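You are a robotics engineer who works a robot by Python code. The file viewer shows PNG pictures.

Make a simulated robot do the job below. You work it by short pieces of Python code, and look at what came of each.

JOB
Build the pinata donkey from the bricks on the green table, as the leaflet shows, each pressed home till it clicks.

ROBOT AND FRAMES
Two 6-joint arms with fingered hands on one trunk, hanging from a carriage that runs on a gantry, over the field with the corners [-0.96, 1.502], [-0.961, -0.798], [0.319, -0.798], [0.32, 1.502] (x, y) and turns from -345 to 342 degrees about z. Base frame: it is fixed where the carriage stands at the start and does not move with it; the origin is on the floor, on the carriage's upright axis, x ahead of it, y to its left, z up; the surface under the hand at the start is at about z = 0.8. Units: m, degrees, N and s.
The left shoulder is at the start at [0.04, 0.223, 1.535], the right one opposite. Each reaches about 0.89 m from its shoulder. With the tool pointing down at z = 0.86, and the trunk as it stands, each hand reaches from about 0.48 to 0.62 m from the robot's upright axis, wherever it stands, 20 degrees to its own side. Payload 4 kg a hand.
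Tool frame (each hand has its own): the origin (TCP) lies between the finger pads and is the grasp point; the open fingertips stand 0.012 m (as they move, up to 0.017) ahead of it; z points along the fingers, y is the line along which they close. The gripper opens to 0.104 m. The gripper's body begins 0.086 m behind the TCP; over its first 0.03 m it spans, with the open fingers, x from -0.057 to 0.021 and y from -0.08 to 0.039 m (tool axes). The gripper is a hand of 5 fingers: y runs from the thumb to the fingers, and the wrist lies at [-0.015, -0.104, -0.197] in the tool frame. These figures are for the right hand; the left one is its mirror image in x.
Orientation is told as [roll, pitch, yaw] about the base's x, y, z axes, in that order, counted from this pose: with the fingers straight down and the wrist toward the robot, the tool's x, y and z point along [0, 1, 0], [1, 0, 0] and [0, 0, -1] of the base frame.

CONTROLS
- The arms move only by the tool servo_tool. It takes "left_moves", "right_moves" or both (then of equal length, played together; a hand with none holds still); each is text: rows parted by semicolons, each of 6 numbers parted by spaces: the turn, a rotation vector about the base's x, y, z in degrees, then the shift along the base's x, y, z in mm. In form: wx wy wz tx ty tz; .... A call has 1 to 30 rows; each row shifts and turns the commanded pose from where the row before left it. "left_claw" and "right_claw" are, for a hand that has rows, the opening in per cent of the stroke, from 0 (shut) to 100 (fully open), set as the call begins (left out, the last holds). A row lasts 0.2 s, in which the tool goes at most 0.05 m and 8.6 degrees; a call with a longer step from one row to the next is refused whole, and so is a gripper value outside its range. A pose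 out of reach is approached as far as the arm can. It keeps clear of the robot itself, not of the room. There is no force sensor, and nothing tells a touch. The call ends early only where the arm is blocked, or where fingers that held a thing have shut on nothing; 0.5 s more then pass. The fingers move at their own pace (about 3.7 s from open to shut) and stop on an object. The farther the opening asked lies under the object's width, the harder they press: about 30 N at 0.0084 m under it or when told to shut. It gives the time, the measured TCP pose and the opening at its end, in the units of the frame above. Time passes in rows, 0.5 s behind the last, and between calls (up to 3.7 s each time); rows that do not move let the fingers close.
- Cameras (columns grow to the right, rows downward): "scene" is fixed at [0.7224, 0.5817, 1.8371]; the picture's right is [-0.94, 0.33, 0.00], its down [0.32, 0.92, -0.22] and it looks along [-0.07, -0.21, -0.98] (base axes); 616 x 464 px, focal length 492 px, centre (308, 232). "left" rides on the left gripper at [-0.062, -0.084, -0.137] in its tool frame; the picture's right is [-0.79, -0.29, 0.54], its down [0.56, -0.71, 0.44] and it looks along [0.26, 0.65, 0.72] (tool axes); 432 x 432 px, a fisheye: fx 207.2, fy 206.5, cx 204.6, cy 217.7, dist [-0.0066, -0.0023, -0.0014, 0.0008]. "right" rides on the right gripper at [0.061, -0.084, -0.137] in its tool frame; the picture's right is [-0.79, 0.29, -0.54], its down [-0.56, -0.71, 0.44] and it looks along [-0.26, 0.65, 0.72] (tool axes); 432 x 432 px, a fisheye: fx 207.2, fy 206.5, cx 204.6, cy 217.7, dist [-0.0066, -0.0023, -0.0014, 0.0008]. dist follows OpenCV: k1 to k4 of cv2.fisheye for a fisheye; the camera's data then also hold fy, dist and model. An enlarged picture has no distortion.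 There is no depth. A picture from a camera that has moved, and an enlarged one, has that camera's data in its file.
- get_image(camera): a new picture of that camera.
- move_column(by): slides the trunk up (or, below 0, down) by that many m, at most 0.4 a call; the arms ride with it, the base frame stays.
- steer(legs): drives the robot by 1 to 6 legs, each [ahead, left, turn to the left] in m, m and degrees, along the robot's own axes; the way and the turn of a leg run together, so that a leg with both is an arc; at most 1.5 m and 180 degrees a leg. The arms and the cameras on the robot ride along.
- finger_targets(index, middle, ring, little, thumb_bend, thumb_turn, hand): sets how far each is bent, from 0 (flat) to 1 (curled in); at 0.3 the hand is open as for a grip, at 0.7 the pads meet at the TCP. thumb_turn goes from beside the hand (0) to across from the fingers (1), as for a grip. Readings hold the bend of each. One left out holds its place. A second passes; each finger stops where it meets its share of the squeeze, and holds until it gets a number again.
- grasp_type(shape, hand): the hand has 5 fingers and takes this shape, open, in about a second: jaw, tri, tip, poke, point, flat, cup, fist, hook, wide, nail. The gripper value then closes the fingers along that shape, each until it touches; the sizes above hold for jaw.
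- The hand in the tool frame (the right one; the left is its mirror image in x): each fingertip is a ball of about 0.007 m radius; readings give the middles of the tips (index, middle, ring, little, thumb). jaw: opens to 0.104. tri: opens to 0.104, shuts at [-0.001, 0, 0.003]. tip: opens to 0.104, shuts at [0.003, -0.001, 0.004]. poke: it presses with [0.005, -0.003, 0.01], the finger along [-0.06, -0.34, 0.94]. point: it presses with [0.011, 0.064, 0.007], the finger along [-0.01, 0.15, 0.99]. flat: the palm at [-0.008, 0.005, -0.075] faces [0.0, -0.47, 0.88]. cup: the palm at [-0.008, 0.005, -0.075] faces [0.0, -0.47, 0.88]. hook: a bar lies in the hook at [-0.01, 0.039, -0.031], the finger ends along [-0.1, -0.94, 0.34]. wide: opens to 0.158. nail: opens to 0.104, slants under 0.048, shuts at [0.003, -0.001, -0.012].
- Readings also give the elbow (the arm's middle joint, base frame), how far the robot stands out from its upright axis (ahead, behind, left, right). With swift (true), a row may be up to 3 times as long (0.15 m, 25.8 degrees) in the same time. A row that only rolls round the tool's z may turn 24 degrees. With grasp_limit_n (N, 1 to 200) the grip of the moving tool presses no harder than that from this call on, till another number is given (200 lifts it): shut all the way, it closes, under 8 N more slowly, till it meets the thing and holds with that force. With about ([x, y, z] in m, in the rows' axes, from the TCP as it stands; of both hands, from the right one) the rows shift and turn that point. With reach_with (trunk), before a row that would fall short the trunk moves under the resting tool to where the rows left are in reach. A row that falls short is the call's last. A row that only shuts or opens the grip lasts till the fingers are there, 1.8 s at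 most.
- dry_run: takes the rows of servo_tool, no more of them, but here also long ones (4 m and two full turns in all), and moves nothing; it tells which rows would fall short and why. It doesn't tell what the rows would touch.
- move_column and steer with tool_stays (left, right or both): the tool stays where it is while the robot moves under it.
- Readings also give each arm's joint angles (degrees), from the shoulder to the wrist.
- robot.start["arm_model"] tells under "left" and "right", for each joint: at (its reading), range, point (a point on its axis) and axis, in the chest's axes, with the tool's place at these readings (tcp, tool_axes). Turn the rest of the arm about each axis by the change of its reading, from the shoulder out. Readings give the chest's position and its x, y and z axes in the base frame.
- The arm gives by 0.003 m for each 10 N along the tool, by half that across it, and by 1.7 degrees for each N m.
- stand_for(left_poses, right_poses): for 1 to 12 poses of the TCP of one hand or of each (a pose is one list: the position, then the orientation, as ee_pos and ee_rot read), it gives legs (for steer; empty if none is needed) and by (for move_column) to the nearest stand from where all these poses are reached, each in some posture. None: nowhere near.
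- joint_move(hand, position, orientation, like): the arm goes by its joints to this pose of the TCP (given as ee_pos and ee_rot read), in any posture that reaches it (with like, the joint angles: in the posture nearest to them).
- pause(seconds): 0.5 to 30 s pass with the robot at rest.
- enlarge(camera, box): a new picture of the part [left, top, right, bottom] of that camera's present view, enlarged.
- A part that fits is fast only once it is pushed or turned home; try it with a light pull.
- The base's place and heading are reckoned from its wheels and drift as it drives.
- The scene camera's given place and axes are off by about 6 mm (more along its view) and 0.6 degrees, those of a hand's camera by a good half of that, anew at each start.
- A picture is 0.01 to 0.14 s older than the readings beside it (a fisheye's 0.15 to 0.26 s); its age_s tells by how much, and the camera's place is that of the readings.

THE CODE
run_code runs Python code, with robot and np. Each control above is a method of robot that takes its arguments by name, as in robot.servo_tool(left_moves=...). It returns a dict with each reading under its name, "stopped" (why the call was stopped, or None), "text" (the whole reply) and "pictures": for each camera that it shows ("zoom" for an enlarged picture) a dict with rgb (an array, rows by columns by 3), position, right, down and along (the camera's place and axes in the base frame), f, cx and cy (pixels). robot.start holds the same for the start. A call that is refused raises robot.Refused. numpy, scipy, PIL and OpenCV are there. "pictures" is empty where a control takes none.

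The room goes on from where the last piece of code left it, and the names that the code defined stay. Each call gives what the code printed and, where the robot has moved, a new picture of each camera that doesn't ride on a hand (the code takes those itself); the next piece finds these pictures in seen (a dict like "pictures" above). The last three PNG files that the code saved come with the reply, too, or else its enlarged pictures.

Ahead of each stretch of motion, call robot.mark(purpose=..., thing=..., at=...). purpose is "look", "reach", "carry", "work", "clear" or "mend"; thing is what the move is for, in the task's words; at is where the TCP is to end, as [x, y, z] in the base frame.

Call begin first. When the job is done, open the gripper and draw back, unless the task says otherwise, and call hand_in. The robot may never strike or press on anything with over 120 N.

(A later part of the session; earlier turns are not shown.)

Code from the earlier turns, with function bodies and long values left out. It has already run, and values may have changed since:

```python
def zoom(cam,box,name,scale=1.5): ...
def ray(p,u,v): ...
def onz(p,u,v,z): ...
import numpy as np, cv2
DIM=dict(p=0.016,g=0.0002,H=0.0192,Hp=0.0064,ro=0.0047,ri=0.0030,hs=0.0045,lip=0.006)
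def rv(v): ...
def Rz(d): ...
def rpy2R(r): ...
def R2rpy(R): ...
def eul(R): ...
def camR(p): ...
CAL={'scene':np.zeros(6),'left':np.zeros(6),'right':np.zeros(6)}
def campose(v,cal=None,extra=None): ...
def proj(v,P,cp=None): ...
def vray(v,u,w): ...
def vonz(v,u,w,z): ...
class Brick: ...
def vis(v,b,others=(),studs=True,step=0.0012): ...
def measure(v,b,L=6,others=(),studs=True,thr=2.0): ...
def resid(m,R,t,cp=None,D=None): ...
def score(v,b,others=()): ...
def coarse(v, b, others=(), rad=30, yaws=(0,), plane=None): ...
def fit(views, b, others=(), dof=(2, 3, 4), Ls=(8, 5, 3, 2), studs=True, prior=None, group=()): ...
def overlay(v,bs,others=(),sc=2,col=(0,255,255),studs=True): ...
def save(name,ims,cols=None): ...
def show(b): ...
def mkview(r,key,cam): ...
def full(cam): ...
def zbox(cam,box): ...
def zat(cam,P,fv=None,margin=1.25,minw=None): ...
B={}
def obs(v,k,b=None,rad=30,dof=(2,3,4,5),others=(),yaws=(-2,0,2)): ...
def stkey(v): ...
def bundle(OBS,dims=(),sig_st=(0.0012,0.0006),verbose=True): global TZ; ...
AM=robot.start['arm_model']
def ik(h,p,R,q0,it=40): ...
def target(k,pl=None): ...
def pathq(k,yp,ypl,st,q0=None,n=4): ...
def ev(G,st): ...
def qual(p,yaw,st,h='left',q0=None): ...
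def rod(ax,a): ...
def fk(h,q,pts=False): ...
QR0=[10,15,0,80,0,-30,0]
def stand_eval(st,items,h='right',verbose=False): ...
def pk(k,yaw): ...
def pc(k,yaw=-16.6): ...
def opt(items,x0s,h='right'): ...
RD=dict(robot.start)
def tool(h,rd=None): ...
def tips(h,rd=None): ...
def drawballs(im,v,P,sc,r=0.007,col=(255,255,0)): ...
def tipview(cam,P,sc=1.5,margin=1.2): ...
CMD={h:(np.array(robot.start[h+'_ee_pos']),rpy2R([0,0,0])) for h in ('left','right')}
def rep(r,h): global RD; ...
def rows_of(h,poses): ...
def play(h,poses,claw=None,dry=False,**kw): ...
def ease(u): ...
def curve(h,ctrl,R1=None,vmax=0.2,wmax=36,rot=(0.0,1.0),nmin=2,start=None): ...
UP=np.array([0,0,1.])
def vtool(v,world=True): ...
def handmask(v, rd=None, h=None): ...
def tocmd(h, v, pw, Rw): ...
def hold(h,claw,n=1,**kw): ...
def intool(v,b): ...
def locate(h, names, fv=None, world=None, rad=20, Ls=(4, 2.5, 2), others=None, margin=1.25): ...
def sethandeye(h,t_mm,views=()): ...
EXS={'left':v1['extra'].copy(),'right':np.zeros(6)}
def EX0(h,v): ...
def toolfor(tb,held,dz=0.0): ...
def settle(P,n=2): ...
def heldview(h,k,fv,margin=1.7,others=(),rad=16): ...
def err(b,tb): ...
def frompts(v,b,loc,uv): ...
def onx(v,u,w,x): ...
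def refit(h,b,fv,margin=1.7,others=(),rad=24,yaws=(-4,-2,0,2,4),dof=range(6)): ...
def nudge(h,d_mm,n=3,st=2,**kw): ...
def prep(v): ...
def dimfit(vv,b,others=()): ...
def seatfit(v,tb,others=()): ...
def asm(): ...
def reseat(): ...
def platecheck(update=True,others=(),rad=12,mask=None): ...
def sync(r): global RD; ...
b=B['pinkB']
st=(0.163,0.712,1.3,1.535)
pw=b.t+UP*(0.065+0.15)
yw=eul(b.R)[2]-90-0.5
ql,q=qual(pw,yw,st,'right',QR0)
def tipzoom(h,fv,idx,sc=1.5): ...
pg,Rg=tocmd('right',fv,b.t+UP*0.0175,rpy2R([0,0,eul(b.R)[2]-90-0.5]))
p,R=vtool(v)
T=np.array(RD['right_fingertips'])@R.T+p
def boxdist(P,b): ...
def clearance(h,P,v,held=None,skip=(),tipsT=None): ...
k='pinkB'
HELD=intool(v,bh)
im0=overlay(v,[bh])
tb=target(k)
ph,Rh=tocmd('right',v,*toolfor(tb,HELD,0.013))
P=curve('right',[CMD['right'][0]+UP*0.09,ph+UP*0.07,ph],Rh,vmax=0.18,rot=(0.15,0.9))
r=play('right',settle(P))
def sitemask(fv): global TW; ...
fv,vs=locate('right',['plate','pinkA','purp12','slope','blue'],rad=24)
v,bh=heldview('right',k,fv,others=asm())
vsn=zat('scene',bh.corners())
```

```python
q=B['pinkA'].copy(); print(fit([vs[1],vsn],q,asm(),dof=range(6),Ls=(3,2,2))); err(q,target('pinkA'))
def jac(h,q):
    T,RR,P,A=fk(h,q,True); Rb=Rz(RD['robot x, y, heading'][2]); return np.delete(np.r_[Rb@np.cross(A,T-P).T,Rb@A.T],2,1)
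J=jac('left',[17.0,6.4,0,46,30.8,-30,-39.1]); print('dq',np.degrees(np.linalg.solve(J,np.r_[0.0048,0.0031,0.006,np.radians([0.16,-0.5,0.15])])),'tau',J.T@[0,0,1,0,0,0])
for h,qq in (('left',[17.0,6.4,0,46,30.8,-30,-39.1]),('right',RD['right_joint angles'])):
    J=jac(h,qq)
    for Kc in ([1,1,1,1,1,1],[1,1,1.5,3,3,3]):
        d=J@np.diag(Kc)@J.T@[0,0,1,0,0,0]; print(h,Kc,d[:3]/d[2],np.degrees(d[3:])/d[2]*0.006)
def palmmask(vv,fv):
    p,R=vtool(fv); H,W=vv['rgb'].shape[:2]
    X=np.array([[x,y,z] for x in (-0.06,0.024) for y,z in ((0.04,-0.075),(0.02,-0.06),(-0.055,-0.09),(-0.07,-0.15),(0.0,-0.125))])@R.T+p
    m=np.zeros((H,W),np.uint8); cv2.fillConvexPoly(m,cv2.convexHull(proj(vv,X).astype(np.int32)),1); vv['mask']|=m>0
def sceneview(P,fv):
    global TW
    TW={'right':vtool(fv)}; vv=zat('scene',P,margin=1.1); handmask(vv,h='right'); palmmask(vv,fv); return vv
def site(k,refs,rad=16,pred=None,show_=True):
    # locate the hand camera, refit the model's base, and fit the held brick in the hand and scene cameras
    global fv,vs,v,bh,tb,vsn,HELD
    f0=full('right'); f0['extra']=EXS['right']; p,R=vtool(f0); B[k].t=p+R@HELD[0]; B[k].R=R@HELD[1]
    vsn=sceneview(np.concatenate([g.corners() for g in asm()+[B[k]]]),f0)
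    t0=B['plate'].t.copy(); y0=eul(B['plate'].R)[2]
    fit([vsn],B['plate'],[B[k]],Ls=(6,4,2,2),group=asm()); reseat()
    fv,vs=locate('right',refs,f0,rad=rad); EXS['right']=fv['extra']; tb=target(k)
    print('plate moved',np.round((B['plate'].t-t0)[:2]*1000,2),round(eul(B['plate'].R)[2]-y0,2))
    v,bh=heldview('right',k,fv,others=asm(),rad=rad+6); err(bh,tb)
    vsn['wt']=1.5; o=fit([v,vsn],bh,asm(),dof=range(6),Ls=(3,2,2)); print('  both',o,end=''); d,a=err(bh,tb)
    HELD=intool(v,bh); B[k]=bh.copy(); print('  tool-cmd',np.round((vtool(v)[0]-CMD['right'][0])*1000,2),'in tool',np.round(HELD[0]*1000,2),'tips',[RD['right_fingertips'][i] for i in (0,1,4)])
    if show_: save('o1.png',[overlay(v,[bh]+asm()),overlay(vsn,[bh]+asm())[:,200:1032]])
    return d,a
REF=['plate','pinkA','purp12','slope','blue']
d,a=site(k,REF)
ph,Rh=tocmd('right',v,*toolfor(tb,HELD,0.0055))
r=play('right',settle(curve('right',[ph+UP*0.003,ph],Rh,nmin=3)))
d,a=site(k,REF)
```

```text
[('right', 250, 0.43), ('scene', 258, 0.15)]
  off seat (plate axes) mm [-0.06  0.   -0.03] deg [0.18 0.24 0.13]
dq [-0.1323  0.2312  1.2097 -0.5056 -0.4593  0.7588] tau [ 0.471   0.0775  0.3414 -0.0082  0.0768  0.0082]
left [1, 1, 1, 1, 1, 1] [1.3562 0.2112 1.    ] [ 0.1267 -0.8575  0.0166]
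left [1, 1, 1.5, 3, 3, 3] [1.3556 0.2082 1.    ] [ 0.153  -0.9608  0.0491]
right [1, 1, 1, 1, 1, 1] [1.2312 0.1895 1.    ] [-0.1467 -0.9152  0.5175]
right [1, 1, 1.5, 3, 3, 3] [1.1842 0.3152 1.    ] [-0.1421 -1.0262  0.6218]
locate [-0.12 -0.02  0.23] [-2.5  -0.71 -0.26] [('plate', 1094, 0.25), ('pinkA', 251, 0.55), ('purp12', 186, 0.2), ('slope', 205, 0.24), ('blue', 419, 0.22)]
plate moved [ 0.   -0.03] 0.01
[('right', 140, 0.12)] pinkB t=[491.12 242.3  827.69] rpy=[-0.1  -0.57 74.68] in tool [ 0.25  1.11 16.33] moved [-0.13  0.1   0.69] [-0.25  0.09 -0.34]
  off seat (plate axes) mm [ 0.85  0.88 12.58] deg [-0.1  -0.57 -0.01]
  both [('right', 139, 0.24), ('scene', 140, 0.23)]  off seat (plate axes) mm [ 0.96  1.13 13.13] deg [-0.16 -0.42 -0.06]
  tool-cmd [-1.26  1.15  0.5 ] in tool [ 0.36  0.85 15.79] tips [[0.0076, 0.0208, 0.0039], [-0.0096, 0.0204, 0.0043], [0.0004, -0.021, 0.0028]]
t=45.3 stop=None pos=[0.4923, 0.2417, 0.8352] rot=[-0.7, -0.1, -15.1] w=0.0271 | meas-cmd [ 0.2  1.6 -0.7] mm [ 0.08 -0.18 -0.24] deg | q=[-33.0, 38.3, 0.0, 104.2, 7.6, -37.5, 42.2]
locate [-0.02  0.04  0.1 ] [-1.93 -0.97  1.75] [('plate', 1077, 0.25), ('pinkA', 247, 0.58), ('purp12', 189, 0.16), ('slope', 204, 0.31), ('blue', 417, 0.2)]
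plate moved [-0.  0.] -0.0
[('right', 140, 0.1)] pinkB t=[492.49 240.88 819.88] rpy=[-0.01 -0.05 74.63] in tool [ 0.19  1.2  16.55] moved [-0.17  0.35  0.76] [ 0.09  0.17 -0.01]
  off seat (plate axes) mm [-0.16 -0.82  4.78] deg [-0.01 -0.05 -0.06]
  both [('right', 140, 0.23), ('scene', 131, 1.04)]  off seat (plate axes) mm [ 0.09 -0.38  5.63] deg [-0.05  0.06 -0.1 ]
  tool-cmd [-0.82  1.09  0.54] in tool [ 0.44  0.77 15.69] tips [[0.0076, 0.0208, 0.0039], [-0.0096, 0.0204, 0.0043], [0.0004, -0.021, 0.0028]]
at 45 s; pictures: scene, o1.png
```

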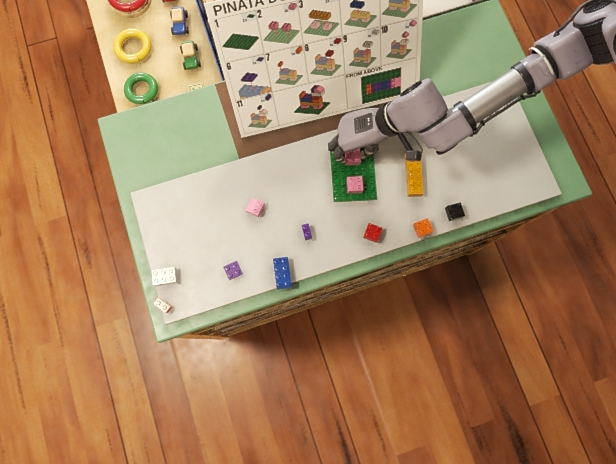

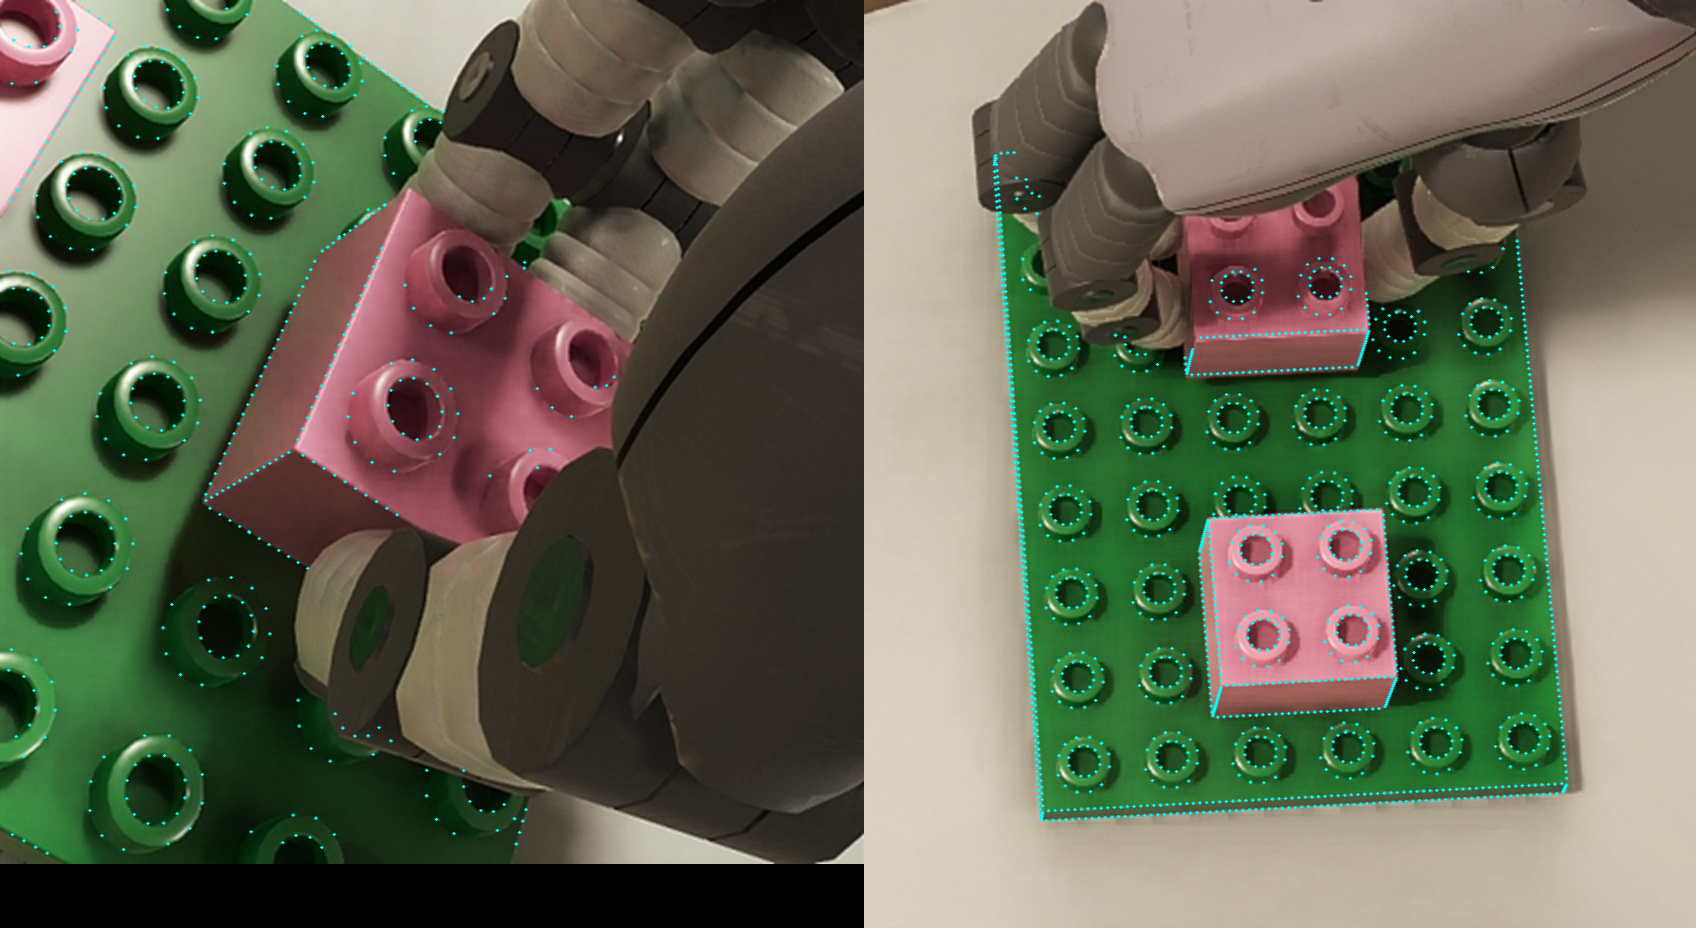

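```python
def softdir(h='right'):
    J=jac(h,RD[h+'_joint angles']); d=J@np.diag([1,1,1.2,2,2,2])@J.T@[0,0,1,0,0,0]; return np.array([d[0]/d[2],d[1]/d[2],0])
PRESS={}
def press(d,extra=8.5,gain=0.5,claw=None,**kw):
    # from just over the studs (offset d, mm) down to 'extra' mm past the seat
    p0,R=CMD['right']; c=p0-B['plate'].R@np.array([d[0],d[1],0])/1000; sd=softdir(); seat=c-UP*d[2]/1000
    PRESS.update(seat=seat,sd=sd,gain=gain)
    zs=[z for z in (4.0,2.0) if z<d[2]-0.5]+list(np.linspace(-0.5,-extra,max(3,int(extra/2.5)+1)))
    return play('right',settle([(pressat(z),R) for z in zs]),claw=claw,**kw)
def pressat(z): return PRESS['seat']+UP*z/1000-PRESS['sd']*PRESS['gain']*max(0,1.0-z)/1000
robot.mark(purpose='work',thing='second pink 2x2 brick (leg)',at=[float(x) for x in CMD['right'][0]-UP*0.0056])
r=press(d+[0.2,0,0]); print(PRESS)
HELD=(HELD[0]-[0,0,0.002],HELD[1])
d,a=site(k,REF)
```

```text
t=47.0 stop=None pos=[0.4913, 0.2399, 0.8307] rot=[-0.2, -0.6, -14.6] w=0.0288 | meas-cmd [5.4 0.9 8.9] mm [ 0.44 -0.79  0.26] deg | q=[-33.1, 38.0, 0.0, 103.2, 7.9, -35.7, 41.5]
{'seat': array([0.4917, 0.2399, 0.8303]), 'sd': array([1.2163, 0.2023, 0.    ]), 'gain': 0.5}
locate [-0.09  0.16  0.03] [-1.82 -1.37  0.5 ] [('plate', 1061, 0.23), ('pinkA', 248, 0.65), ('purp12', 187, 0.15), ('slope', 206, 0.32), ('blue', 418, 0.19)]
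plate moved [ 0.27 -0.53] 0.02
[('right', 136, 0.12)] pinkB t=[492.3  240.41 817.12] rpy=[ 0.04 -1.58 74.79] in tool [ 0.61  0.74 14.95] moved [ 0.17 -0.03  1.26] [0.49 1.26 0.23]
  off seat (plate axes) mm [-0.22 -0.35  2.01] deg [ 0.04 -1.58  0.08]
  both [('right', 136, 0.21), ('scene', 134, 0.29)]  off seat (plate axes) mm [-0.04  0.    2.62] deg [ 0.04 -1.46 -0.01]
  tool-cmd [ 5.42  1.14 10.3 ] in tool [ 0.79  0.39 14.34] tips [[0.0073, 0.0201, 0.0025], [-0.0096, 0.0204, 0.0043], [0.0005, -0.0219, 0.0025]]
at 47 s; pictures: scene, o1.png
```

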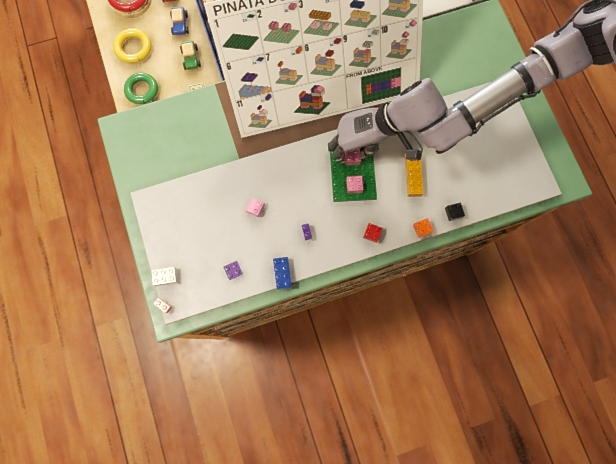

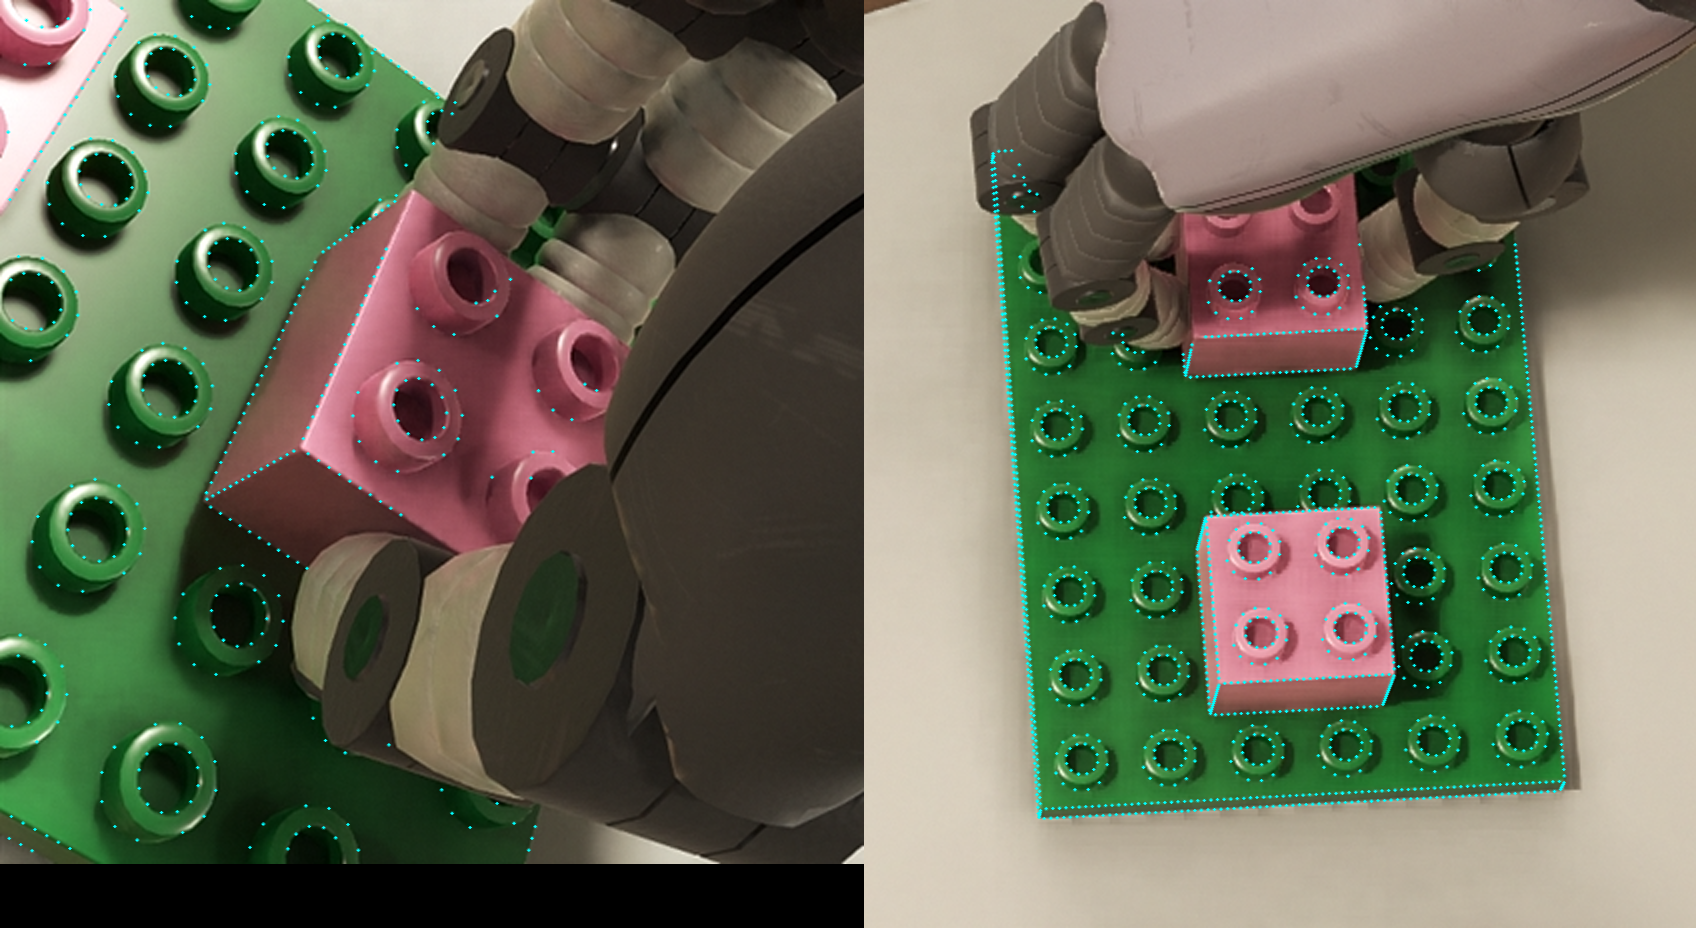

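```python
for Kc in ([1,1,1,1,1,1],[1,1,1.2,2,2,2],[1,1,2,5,5,5]):
    print(Kc)
    for nm,h,qq,df in (('Lstart','left',AM['left']['at'],[0,0,3]),('L first','left',[15,7,0,51.8,29.1,-33.3,-34.9],[4.0,3.0,6.0]),('L mid','left',[17.0,6.4,0,46,30.8,-30,-39.1],[3.1,2.0,3.8]),('L home','left',[17.0,6.4,0,46,30.8,-30,-39.1],[4.8,3.1,6.0]),('R now','right',RD['right_joint angles'],[6.2,0.05,9.8])):
        J=jac(h,qq); C=J@np.diag(Kc)@J.T/1000; F=np.linalg.solve(C[:3,:3],np.array(df)/1000); print('  ',nm,'C diag mm/10N',np.diag(C)[:3]*1e4,'F',F.round(1),'rot',np.degrees(C[3:,:3]@F).round(2),'deg/Nm',np.degrees(np.diag(C)[3:]).round(2))
```

```text
[1, 1, 1, 1, 1, 1]
   Lstart C diag mm/10N [3.8221 1.9551 1.959 ] F [-57.3  16.2  92.6] rot [ 0.53  0.03 -0.77] deg/Nm [0.12 0.14 0.09]
   L first C diag mm/10N [6.4832 6.5534 3.6319] F [-136.2  -20.1  196.2] rot [ 0.15 -0.41 -0.19] deg/Nm [0.12 0.16 0.06]
   L mid C diag mm/10N [6.843  6.9212 3.5045] F [-90.2 -13.4 136. ] rot [ 0.07 -0.26 -0.11] deg/Nm [0.12 0.16 0.06]
   L home C diag mm/10N [6.843  6.9212 3.5045] F [-147.6  -22.2  221.9] rot [ 0.1  -0.4  -0.19] deg/Nm [0.12 0.16 0.06]
   R now C diag mm/10N [4.3193 2.2167 2.27  ] F [-77.2  -0.6 139.7] rot [-0.88 -0.74  1.37] deg/Nm [0.12 0.14 0.09]
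[1, 1, 1.2, 2, 2, 2]
   Lstart C diag mm/10N [4.2529 2.4321 2.2871] F [-49.8  13.1  79.2] rot [ 0.66  0.03 -0.76] deg/Nm [0.19 0.19 0.14]
   L first C diag mm/10N [7.1263 6.9136 3.9498] F [-93.  -11.7 137.6] rot [ 0.12 -0.22 -0.23] deg/Nm [0.2  0.22 0.11]
   L mid C diag mm/10N [7.5036 7.2723 3.798 ] F [-59.3  -7.5  92.2] rot [ 0.06 -0.16 -0.14] deg/Nm [0.19 0.22 0.12]
   L home C diag mm/10N [7.5036 7.2723 3.798 ] F [-96.9 -12.5 150.2] rot [ 0.08 -0.23 -0.23] deg/Nm [0.19 0.22 0.12]
   R now C diag mm/10N [4.7881 2.6579 2.5914] F [-66.6  -1.8 120.1] rot [-1.09 -0.75  1.4 ] deg/Nm [0.2  0.19 0.14]
[1, 1, 2, 5, 5, 5]
   Lstart C diag mm/10N [5.6504 4.095  3.4562] F [-35.1   8.6  53.7] rot [ 0.86  0.06 -0.73] deg/Nm [0.42 0.36 0.3 ]
   L first C diag mm/10N [9.3279 7.9951 5.1549] F [-46.8  -3.1  72.2] rot [ 0.21 -0.12 -0.31] deg/Nm [0.41 0.41 0.26]
   L mid C diag mm/10N [9.7873 8.326  4.9115] F [-29.1  -2.   47.6] rot [ 0.11 -0.12 -0.19] deg/Nm [0.4  0.4  0.28]
   L home C diag mm/10N [9.7873 8.326  4.9115] F [-47.6  -3.3  77.4] rot [ 0.16 -0.17 -0.3 ] deg/Nm [0.4  0.4  0.28]
   R now C diag mm/10N [6.3308 4.1834 3.7358] F [-44.6  -4.5  80.4] rot [-1.5  -0.75  1.46] deg/Nm [0.42 0.35 0.32]
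at 47 s; pictures: none, as the robot has not moved
```

```python
print(RD['chest position'],RD['chest axes'],RD['robot x, y, heading'],RD['trunk travel left (down, up)'],RD['left_ee_pos'],RD['left_ee_rot'],RD['right_bend'])
J=jac('right',RD['right_joint angles']); print('dq',np.degrees(np.linalg.solve(J,np.r_[0.0062,0.00005,0.0098,np.radians([0.36,-0.61,0.5])]))); print(J[:3].round(3))
print(R2rpy(vtool(v)[1]),R2rpy(CMD['right'][1]))
def sideview(P=None,sc=2.5,draw=True):
    fl=full('left'); fl['extra']=EXS['left']; P=np.concatenate([g.corners() for g in asm()]) if P is None else P
    vl=zat('left',P,fl,1.0); vl['extra']=EXS['left']; return vl
fl,vls=locate('left',['red','orange','black','yellow','blue','purp12','pplate','slope'],rad=20); EXS['left']=fl['extra']
vl=sideview(); save('o1.png',[overlay(vl,[],sc=5)[500:1600,500:1700]])
```

```text
[0.1632, 0.7112, 1.3856] [[0.9998, 0.0216, 0.0009], [-0.0216, 0.9998, -0.0007], [-0.0009, 0.0007, 1.0]] [0.1628, 0.7114, 1.4] [-0.638, 0.162] [0.5576, 1.0115, 0.841] [0.0, -0.2, -70.7] [0.6, 0.6, 1.0, 1.0, 0.58, 1.0]
dq [-0.2772  1.6061  1.2303  0.9248 -0.0883  0.7851]
[[ 0.556  0.147  0.261 -0.053  0.173  0.02 ]
 [ 0.014 -0.311  0.318  0.108  0.106  0.031]
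 [ 0.277  0.214  0.3   -0.081  0.087  0.009]]
[ -0.3077  -0.5057 -14.6117] [ -0.8278   0.0553 -14.8602]
locate [-0.1   0.11 -0.04] [-2.55 -0.01 -1.5 ] [('red', 257, 0.39), ('orange', 268, 0.41), ('black', 266, 0.5), ('yellow', 514, 0.43), ('blue', 395, 0.43), ('purp12', 182, 0.3), ('pplate', 230, 0.37), ('slope', 207, 0.32)]
at 47 s; pictures: o1.png
```

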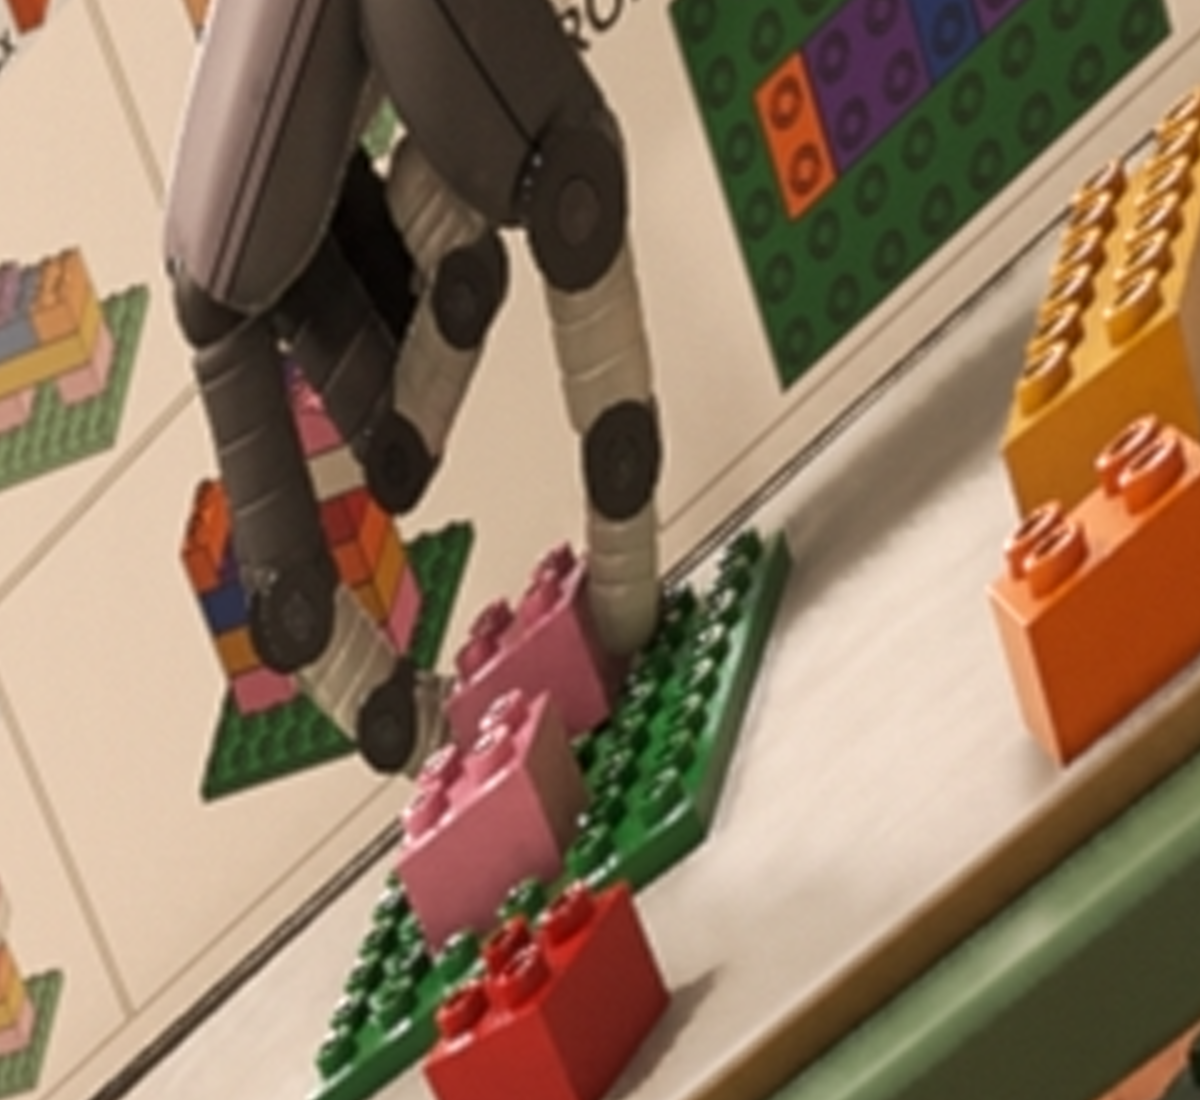

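```python
def pressmore(z0,z1,n=3,**kw):
    return play('right',settle([(pressat(z),CMD['right'][1]) for z in np.linspace(z0,z1,n+1)[1:]]),**kw)
r=pressmore(-8.5,-12.5,grasp_limit_n=15); print(RD['chest axes'])
HELD=(HELD[0]-[0,0,0.0005],HELD[1])
d,a=site(k,REF)
```

```text
t=48.1 stop=None pos=[0.4915, 0.2396, 0.8303] rot=[-0.3, -0.5, -14.5] w=0.0298 | meas-cmd [ 8.   1.  12.5] mm [ 0.37 -0.67  0.36] deg | q=[-33.1, 37.9, 0.0, 103.3, 7.9, -36.0, 41.4]
[[0.9998, 0.0216, 0.0013], [-0.0216, 0.9998, -0.0012], [-0.0013, 0.0012, 1.0]]
locate [-0.06  0.03  0.21] [-2.76 -0.29  0.84] [('plate', 1067, 0.24), ('pinkA', 245, 0.61), ('purp12', 188, 0.13), ('slope', 205, 0.25), ('blue', 418, 0.18)]
plate moved [-0.   -0.03] 0.0
[('right', 133, 0.1)] pinkB t=[492.26 240.41 817.18] rpy=[-0.08 -1.77 74.75] in tool [ 0.71  1.29 14.6 ] moved [-0.09  0.9   0.76] [-0.27  0.38  0.01]
  off seat (plate axes) mm [-0.2  -0.3   2.07] deg [-0.08 -1.77  0.04]
  both [('right', 133, 0.21), ('scene', 144, 0.27)]  off seat (plate axes) mm [-0.04  0.01  2.59] deg [-0.03 -1.66 -0.02]
  tool-cmd [ 7.29  1.6  14.01] in tool [ 0.87  0.99 14.08] tips [[0.0073, 0.0211, 0.0029], [-0.0095, 0.0196, 0.0028], [-0.0001, -0.0212, 0.0021]]
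at 48 s; pictures: scene, o1.png
```

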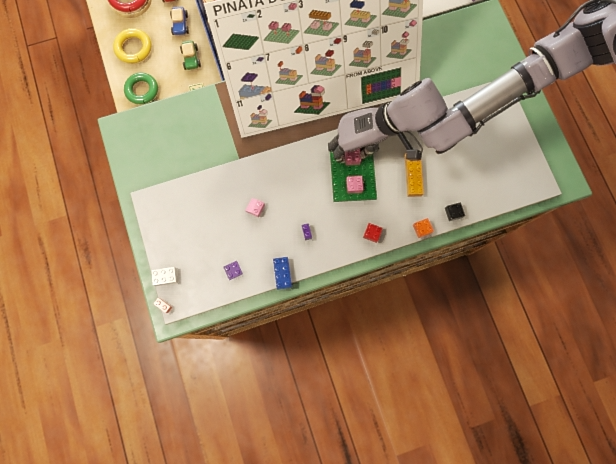

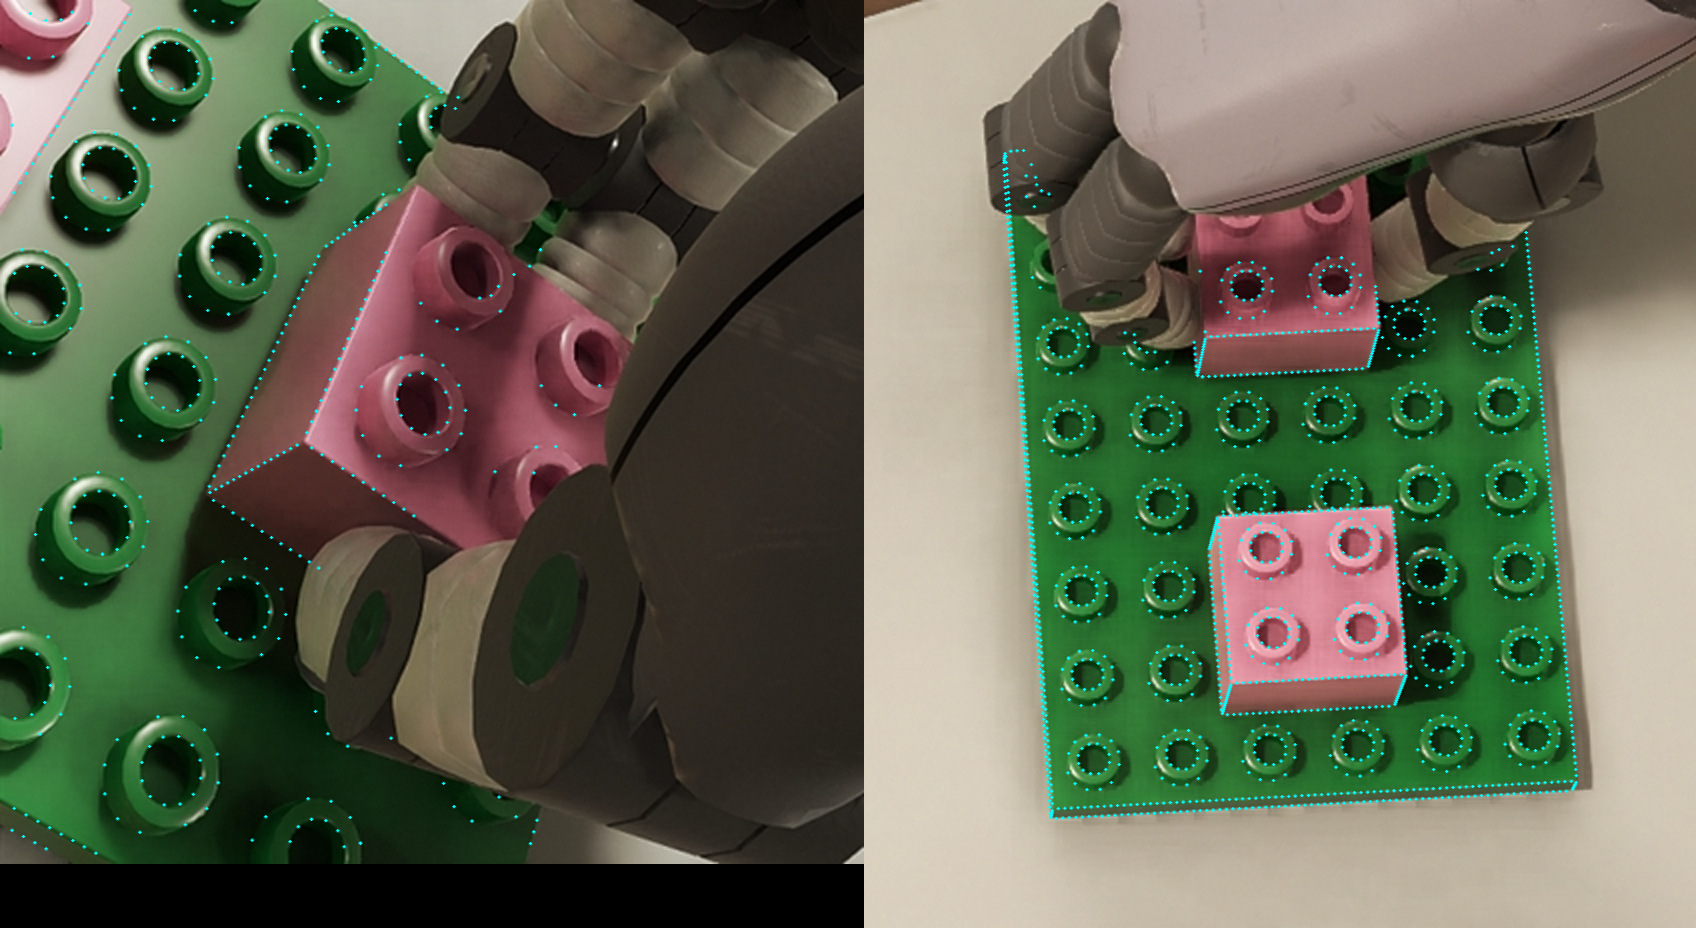

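```python
fl,vls=locate('left',['red','orange','black','yellow','blue','purp12','pplate','slope','pinkA'],rad=14); EXS['left']=fl['extra']
vl=sideview(); p,R=vtool(v); T=(np.array(RD['right_fingertips'])@R.T+p)[[0,1,4]]
im=drawballs(overlay(vl,[bh]+asm(),sc=8,studs=False),vl,T,8); c=(proj(vl,p)[0]*8).astype(int)
im2=drawballs(overlay(vsn,[],sc=5),vsn,T,5); c2=(proj(vsn,p)[0]*5).astype(int)
save('o1.png',[im[c[1]-400:c[1]+400,c[0]-400:c[0]+400],im2[c2[1]-400:c2[1]+400,c2[0]-550:c2[0]+550]]); save('o2.png',drawballs(overlay(v,[]),v,T,2))
```

```text
locate [-0.06  0.11 -0.07] [-2.46  0.37 -1.47] [('red', 257, 0.41), ('orange', 268, 0.45), ('black', 267, 0.49), ('yellow', 514, 0.4), ('blue', 395, 0.41), ('purp12', 182, 0.29), ('pplate', 230, 0.43), ('slope', 208, 0.31), ('pinkA', 211, 0.46)]
at 48 s; pictures: o1.png, o2.png
```

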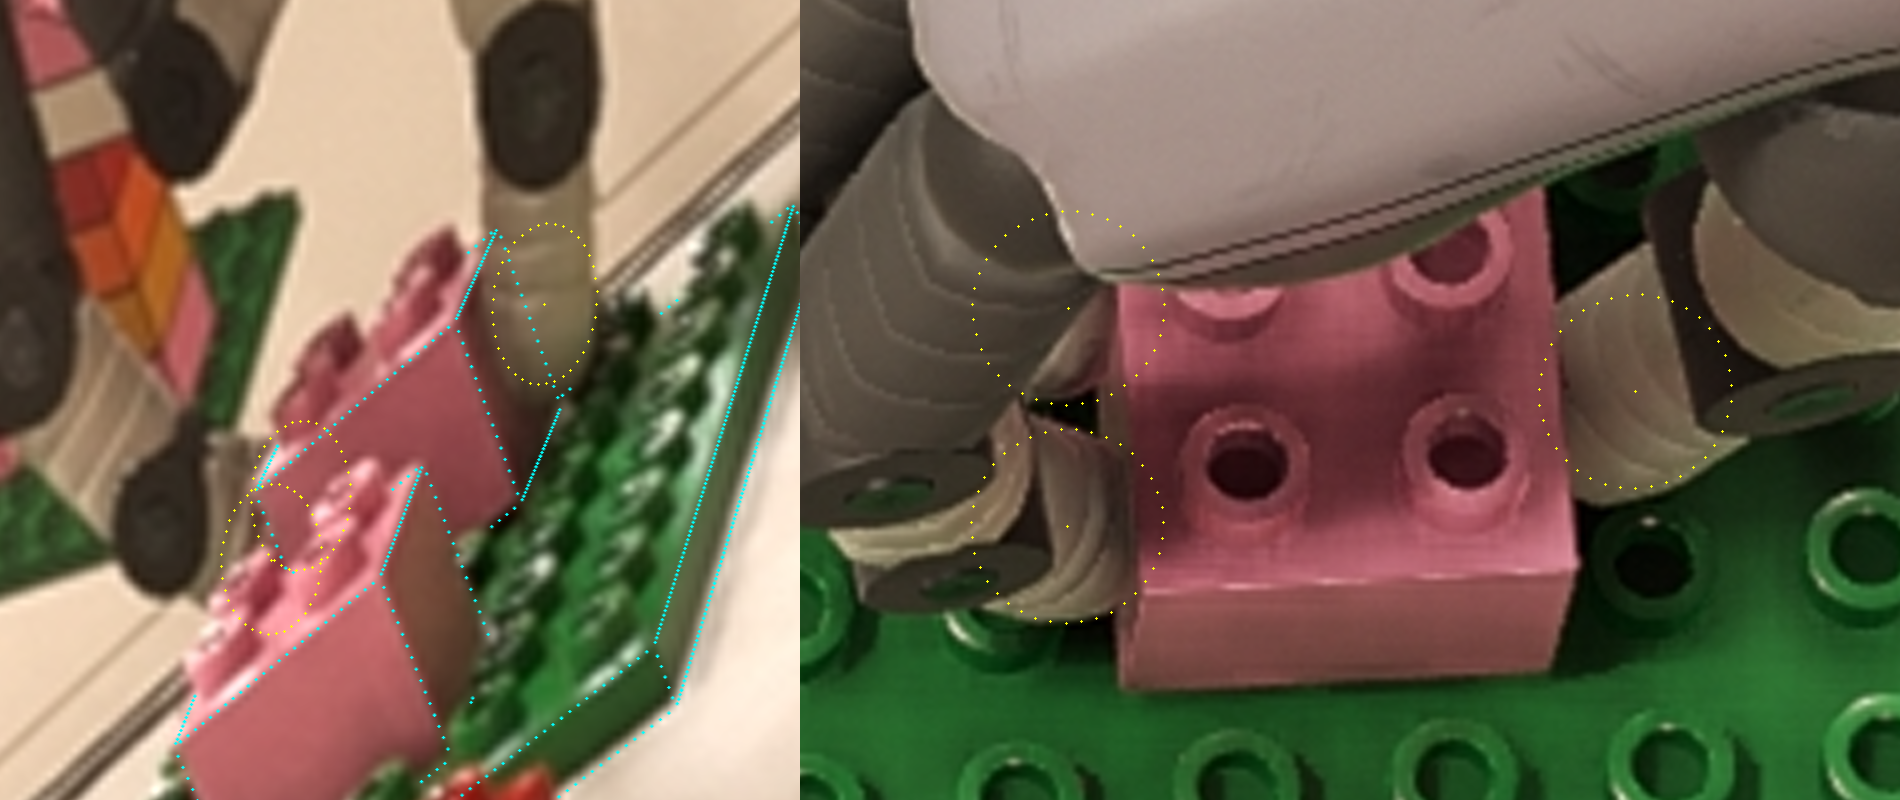

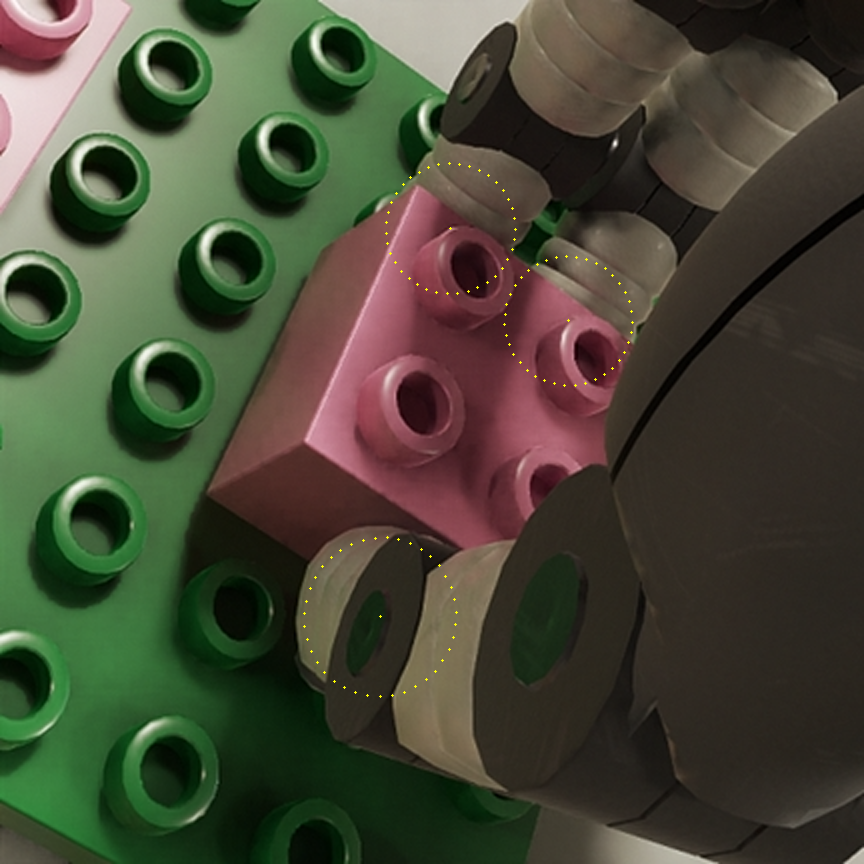

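```python
robot.mark(purpose='mend',thing='second pink 2x2 brick (leg)',at=[float(x) for x in pressat(6.5)])
Rc=CMD['right'][1]
r=play('right',[(pressat(z),Rc) for z in (-8,-2,1.5)])
r=play('right',[(pressat(z),Rc) for z in (1.5,4.5,6.7)],claw=38)
r=hold('right',15,n=2,grasp_limit_n=10)
HELD=(np.array([0.0004,0.0008,0.0195]),HELD[1])
d,a=site(k,REF)
```

```text
t=49.0 stop=None pos=[0.491, 0.24, 0.8309] rot=[-0.4, 0.1, -14.9] w=0.0289 | meas-cmd [-0.7  0.1 -0.9] mm [ 0.42 -0.07 -0.04] deg | q=[-32.7, 38.2, 0.0, 103.6, 8.3, -37.1, 41.4]
t=50.9 stop=None pos=[0.4913, 0.2408, 0.835] rot=[-0.5, 0.2, -14.9] w=0.0404 | meas-cmd [-0.4  0.9 -2. ] mm [ 0.35  0.06 -0.04] deg | q=[-33.2, 38.8, 0.0, 104.5, 8.1, -37.7, 42.2]
t=52.4 stop=None pos=[0.4917, 0.2409, 0.8352] rot=[-0.5, 0.1, -14.9] w=0.0268 | meas-cmd [ 0.   1.  -1.8] mm [ 0.33 -0.04 -0.04] deg | q=[-33.2, 38.8, 0.0, 104.5, 8.1, -37.7, 42.2]
locate [-0.06  0.11  0.11] [-1.66 -1.22 -0.06] [('plate', 1085, 0.25), ('pinkA', 249, 0.62), ('purp12', 186, 0.14), ('slope', 205, 0.29), ('blue', 419, 0.19)]
plate moved [-0.26  0.13] -0.32
[('right', 145, 0.13)] pinkB t=[491.85 240.6  817.1 ] rpy=[ 0.01 -1.85 74.35] in tool [-0.24  1.23 20.16] moved [-0.64  0.43  0.66] [-0.48  0.4  -0.01]
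  off seat (plate axes) mm [-0.18 -0.32  1.99] deg [ 0.01 -1.85 -0.04]
  both [('right', 143, 0.24), ('scene', 135, 0.3)]  off seat (plate axes) mm [0.01 0.03 2.59] deg [ 0.04 -1.76 -0.13]
  tool-cmd [-0.86  1.4   0.28] in tool [-0.05  0.88 19.55] tips [[0.007, 0.0207, 0.004], [-0.01, 0.0203, 0.0042], [0.0003, -0.0203, 0.0029]]
at 52 s; pictures: scene, o1.png
```

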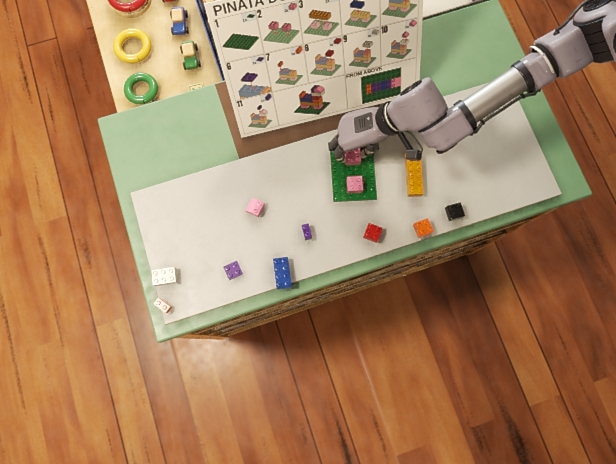

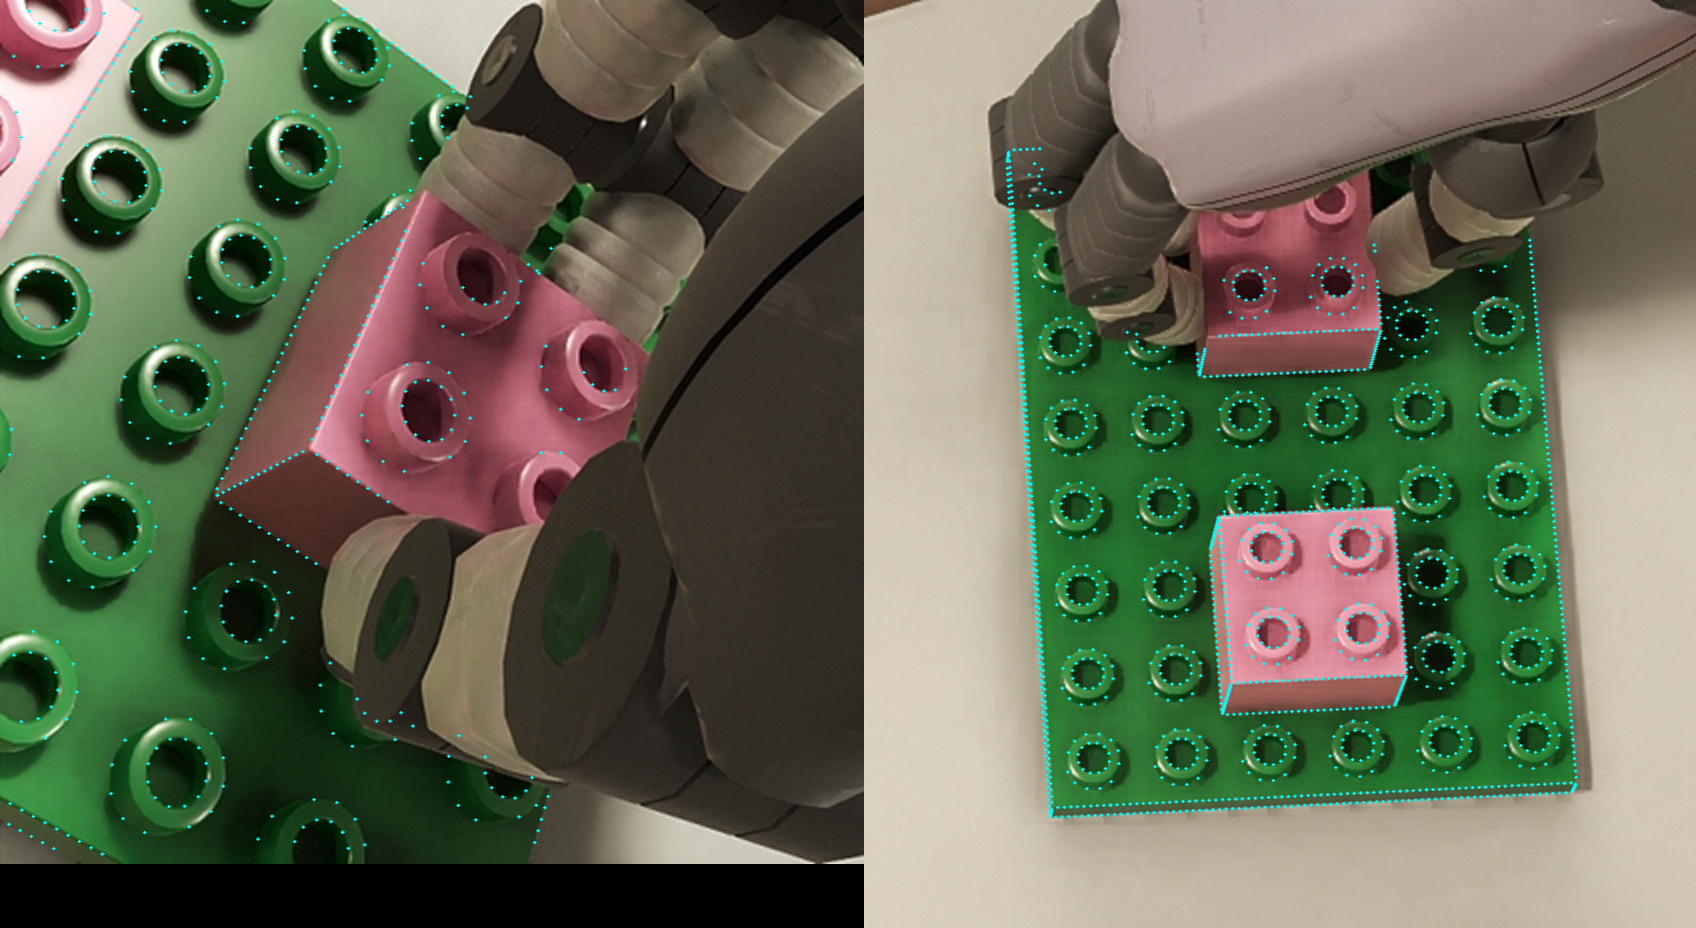

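```python
robot.mark(purpose='work',thing='second pink 2x2 brick (leg)',at=[float(x) for x in CMD['right'][0]-UP*0.0026])
r=press(np.array([-0.4,0,d[2]]),extra=9); print(RD['chest axes'])
HELD=(HELD[0]-[0,0,0.0025],HELD[1])
d,a=site(k,REF)
```

```text
t=53.9 stop=None pos=[0.4913, 0.2401, 0.831] rot=[-0.3, -0.6, -14.6] w=0.0273 | meas-cmd [5.6 0.8 5.6] mm [ 0.34 -0.77  0.26] deg | q=[-33.4, 38.1, 0.0, 103.3, 7.4, -35.6, 42.0]
[[0.9998, 0.0217, 0.001], [-0.0217, 0.9998, -0.0005], [-0.001, 0.0004, 1.0]]
locate [-0.07  0.13  0.11] [-1.54 -0.65  2.21] [('plate', 1079, 0.26), ('pinkA', 247, 0.61), ('purp12', 188, 0.18), ('slope', 206, 0.3), ('blue', 417, 0.2)]
plate moved [-0.02 -0.  ] -0.0
[('right', 135, 0.15)] pinkB t=[491.82 240.55 815.73] rpy=[-0.08 -3.83 74.31] in tool [ 0.86  1.01 16.79] moved [ 0.92  0.13 -0.26] [0.57 1.91 0.24]
  off seat (plate axes) mm [-0.23 -0.33  0.63] deg [-0.08 -3.83 -0.08]
  both [('right', 134, 0.27), ('scene', 134, 0.26)]  off seat (plate axes) mm [-0.02  0.02  1.19] deg [-0.07 -3.82 -0.21]
  tool-cmd [4.8  0.85 7.14] in tool [ 1.07  0.67 16.22] tips [[0.007, 0.0207, 0.004], [-0.01, 0.0203, 0.0042], [0.0003, -0.0203, 0.0029]]
at 54 s; pictures: scene, o1.png
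```

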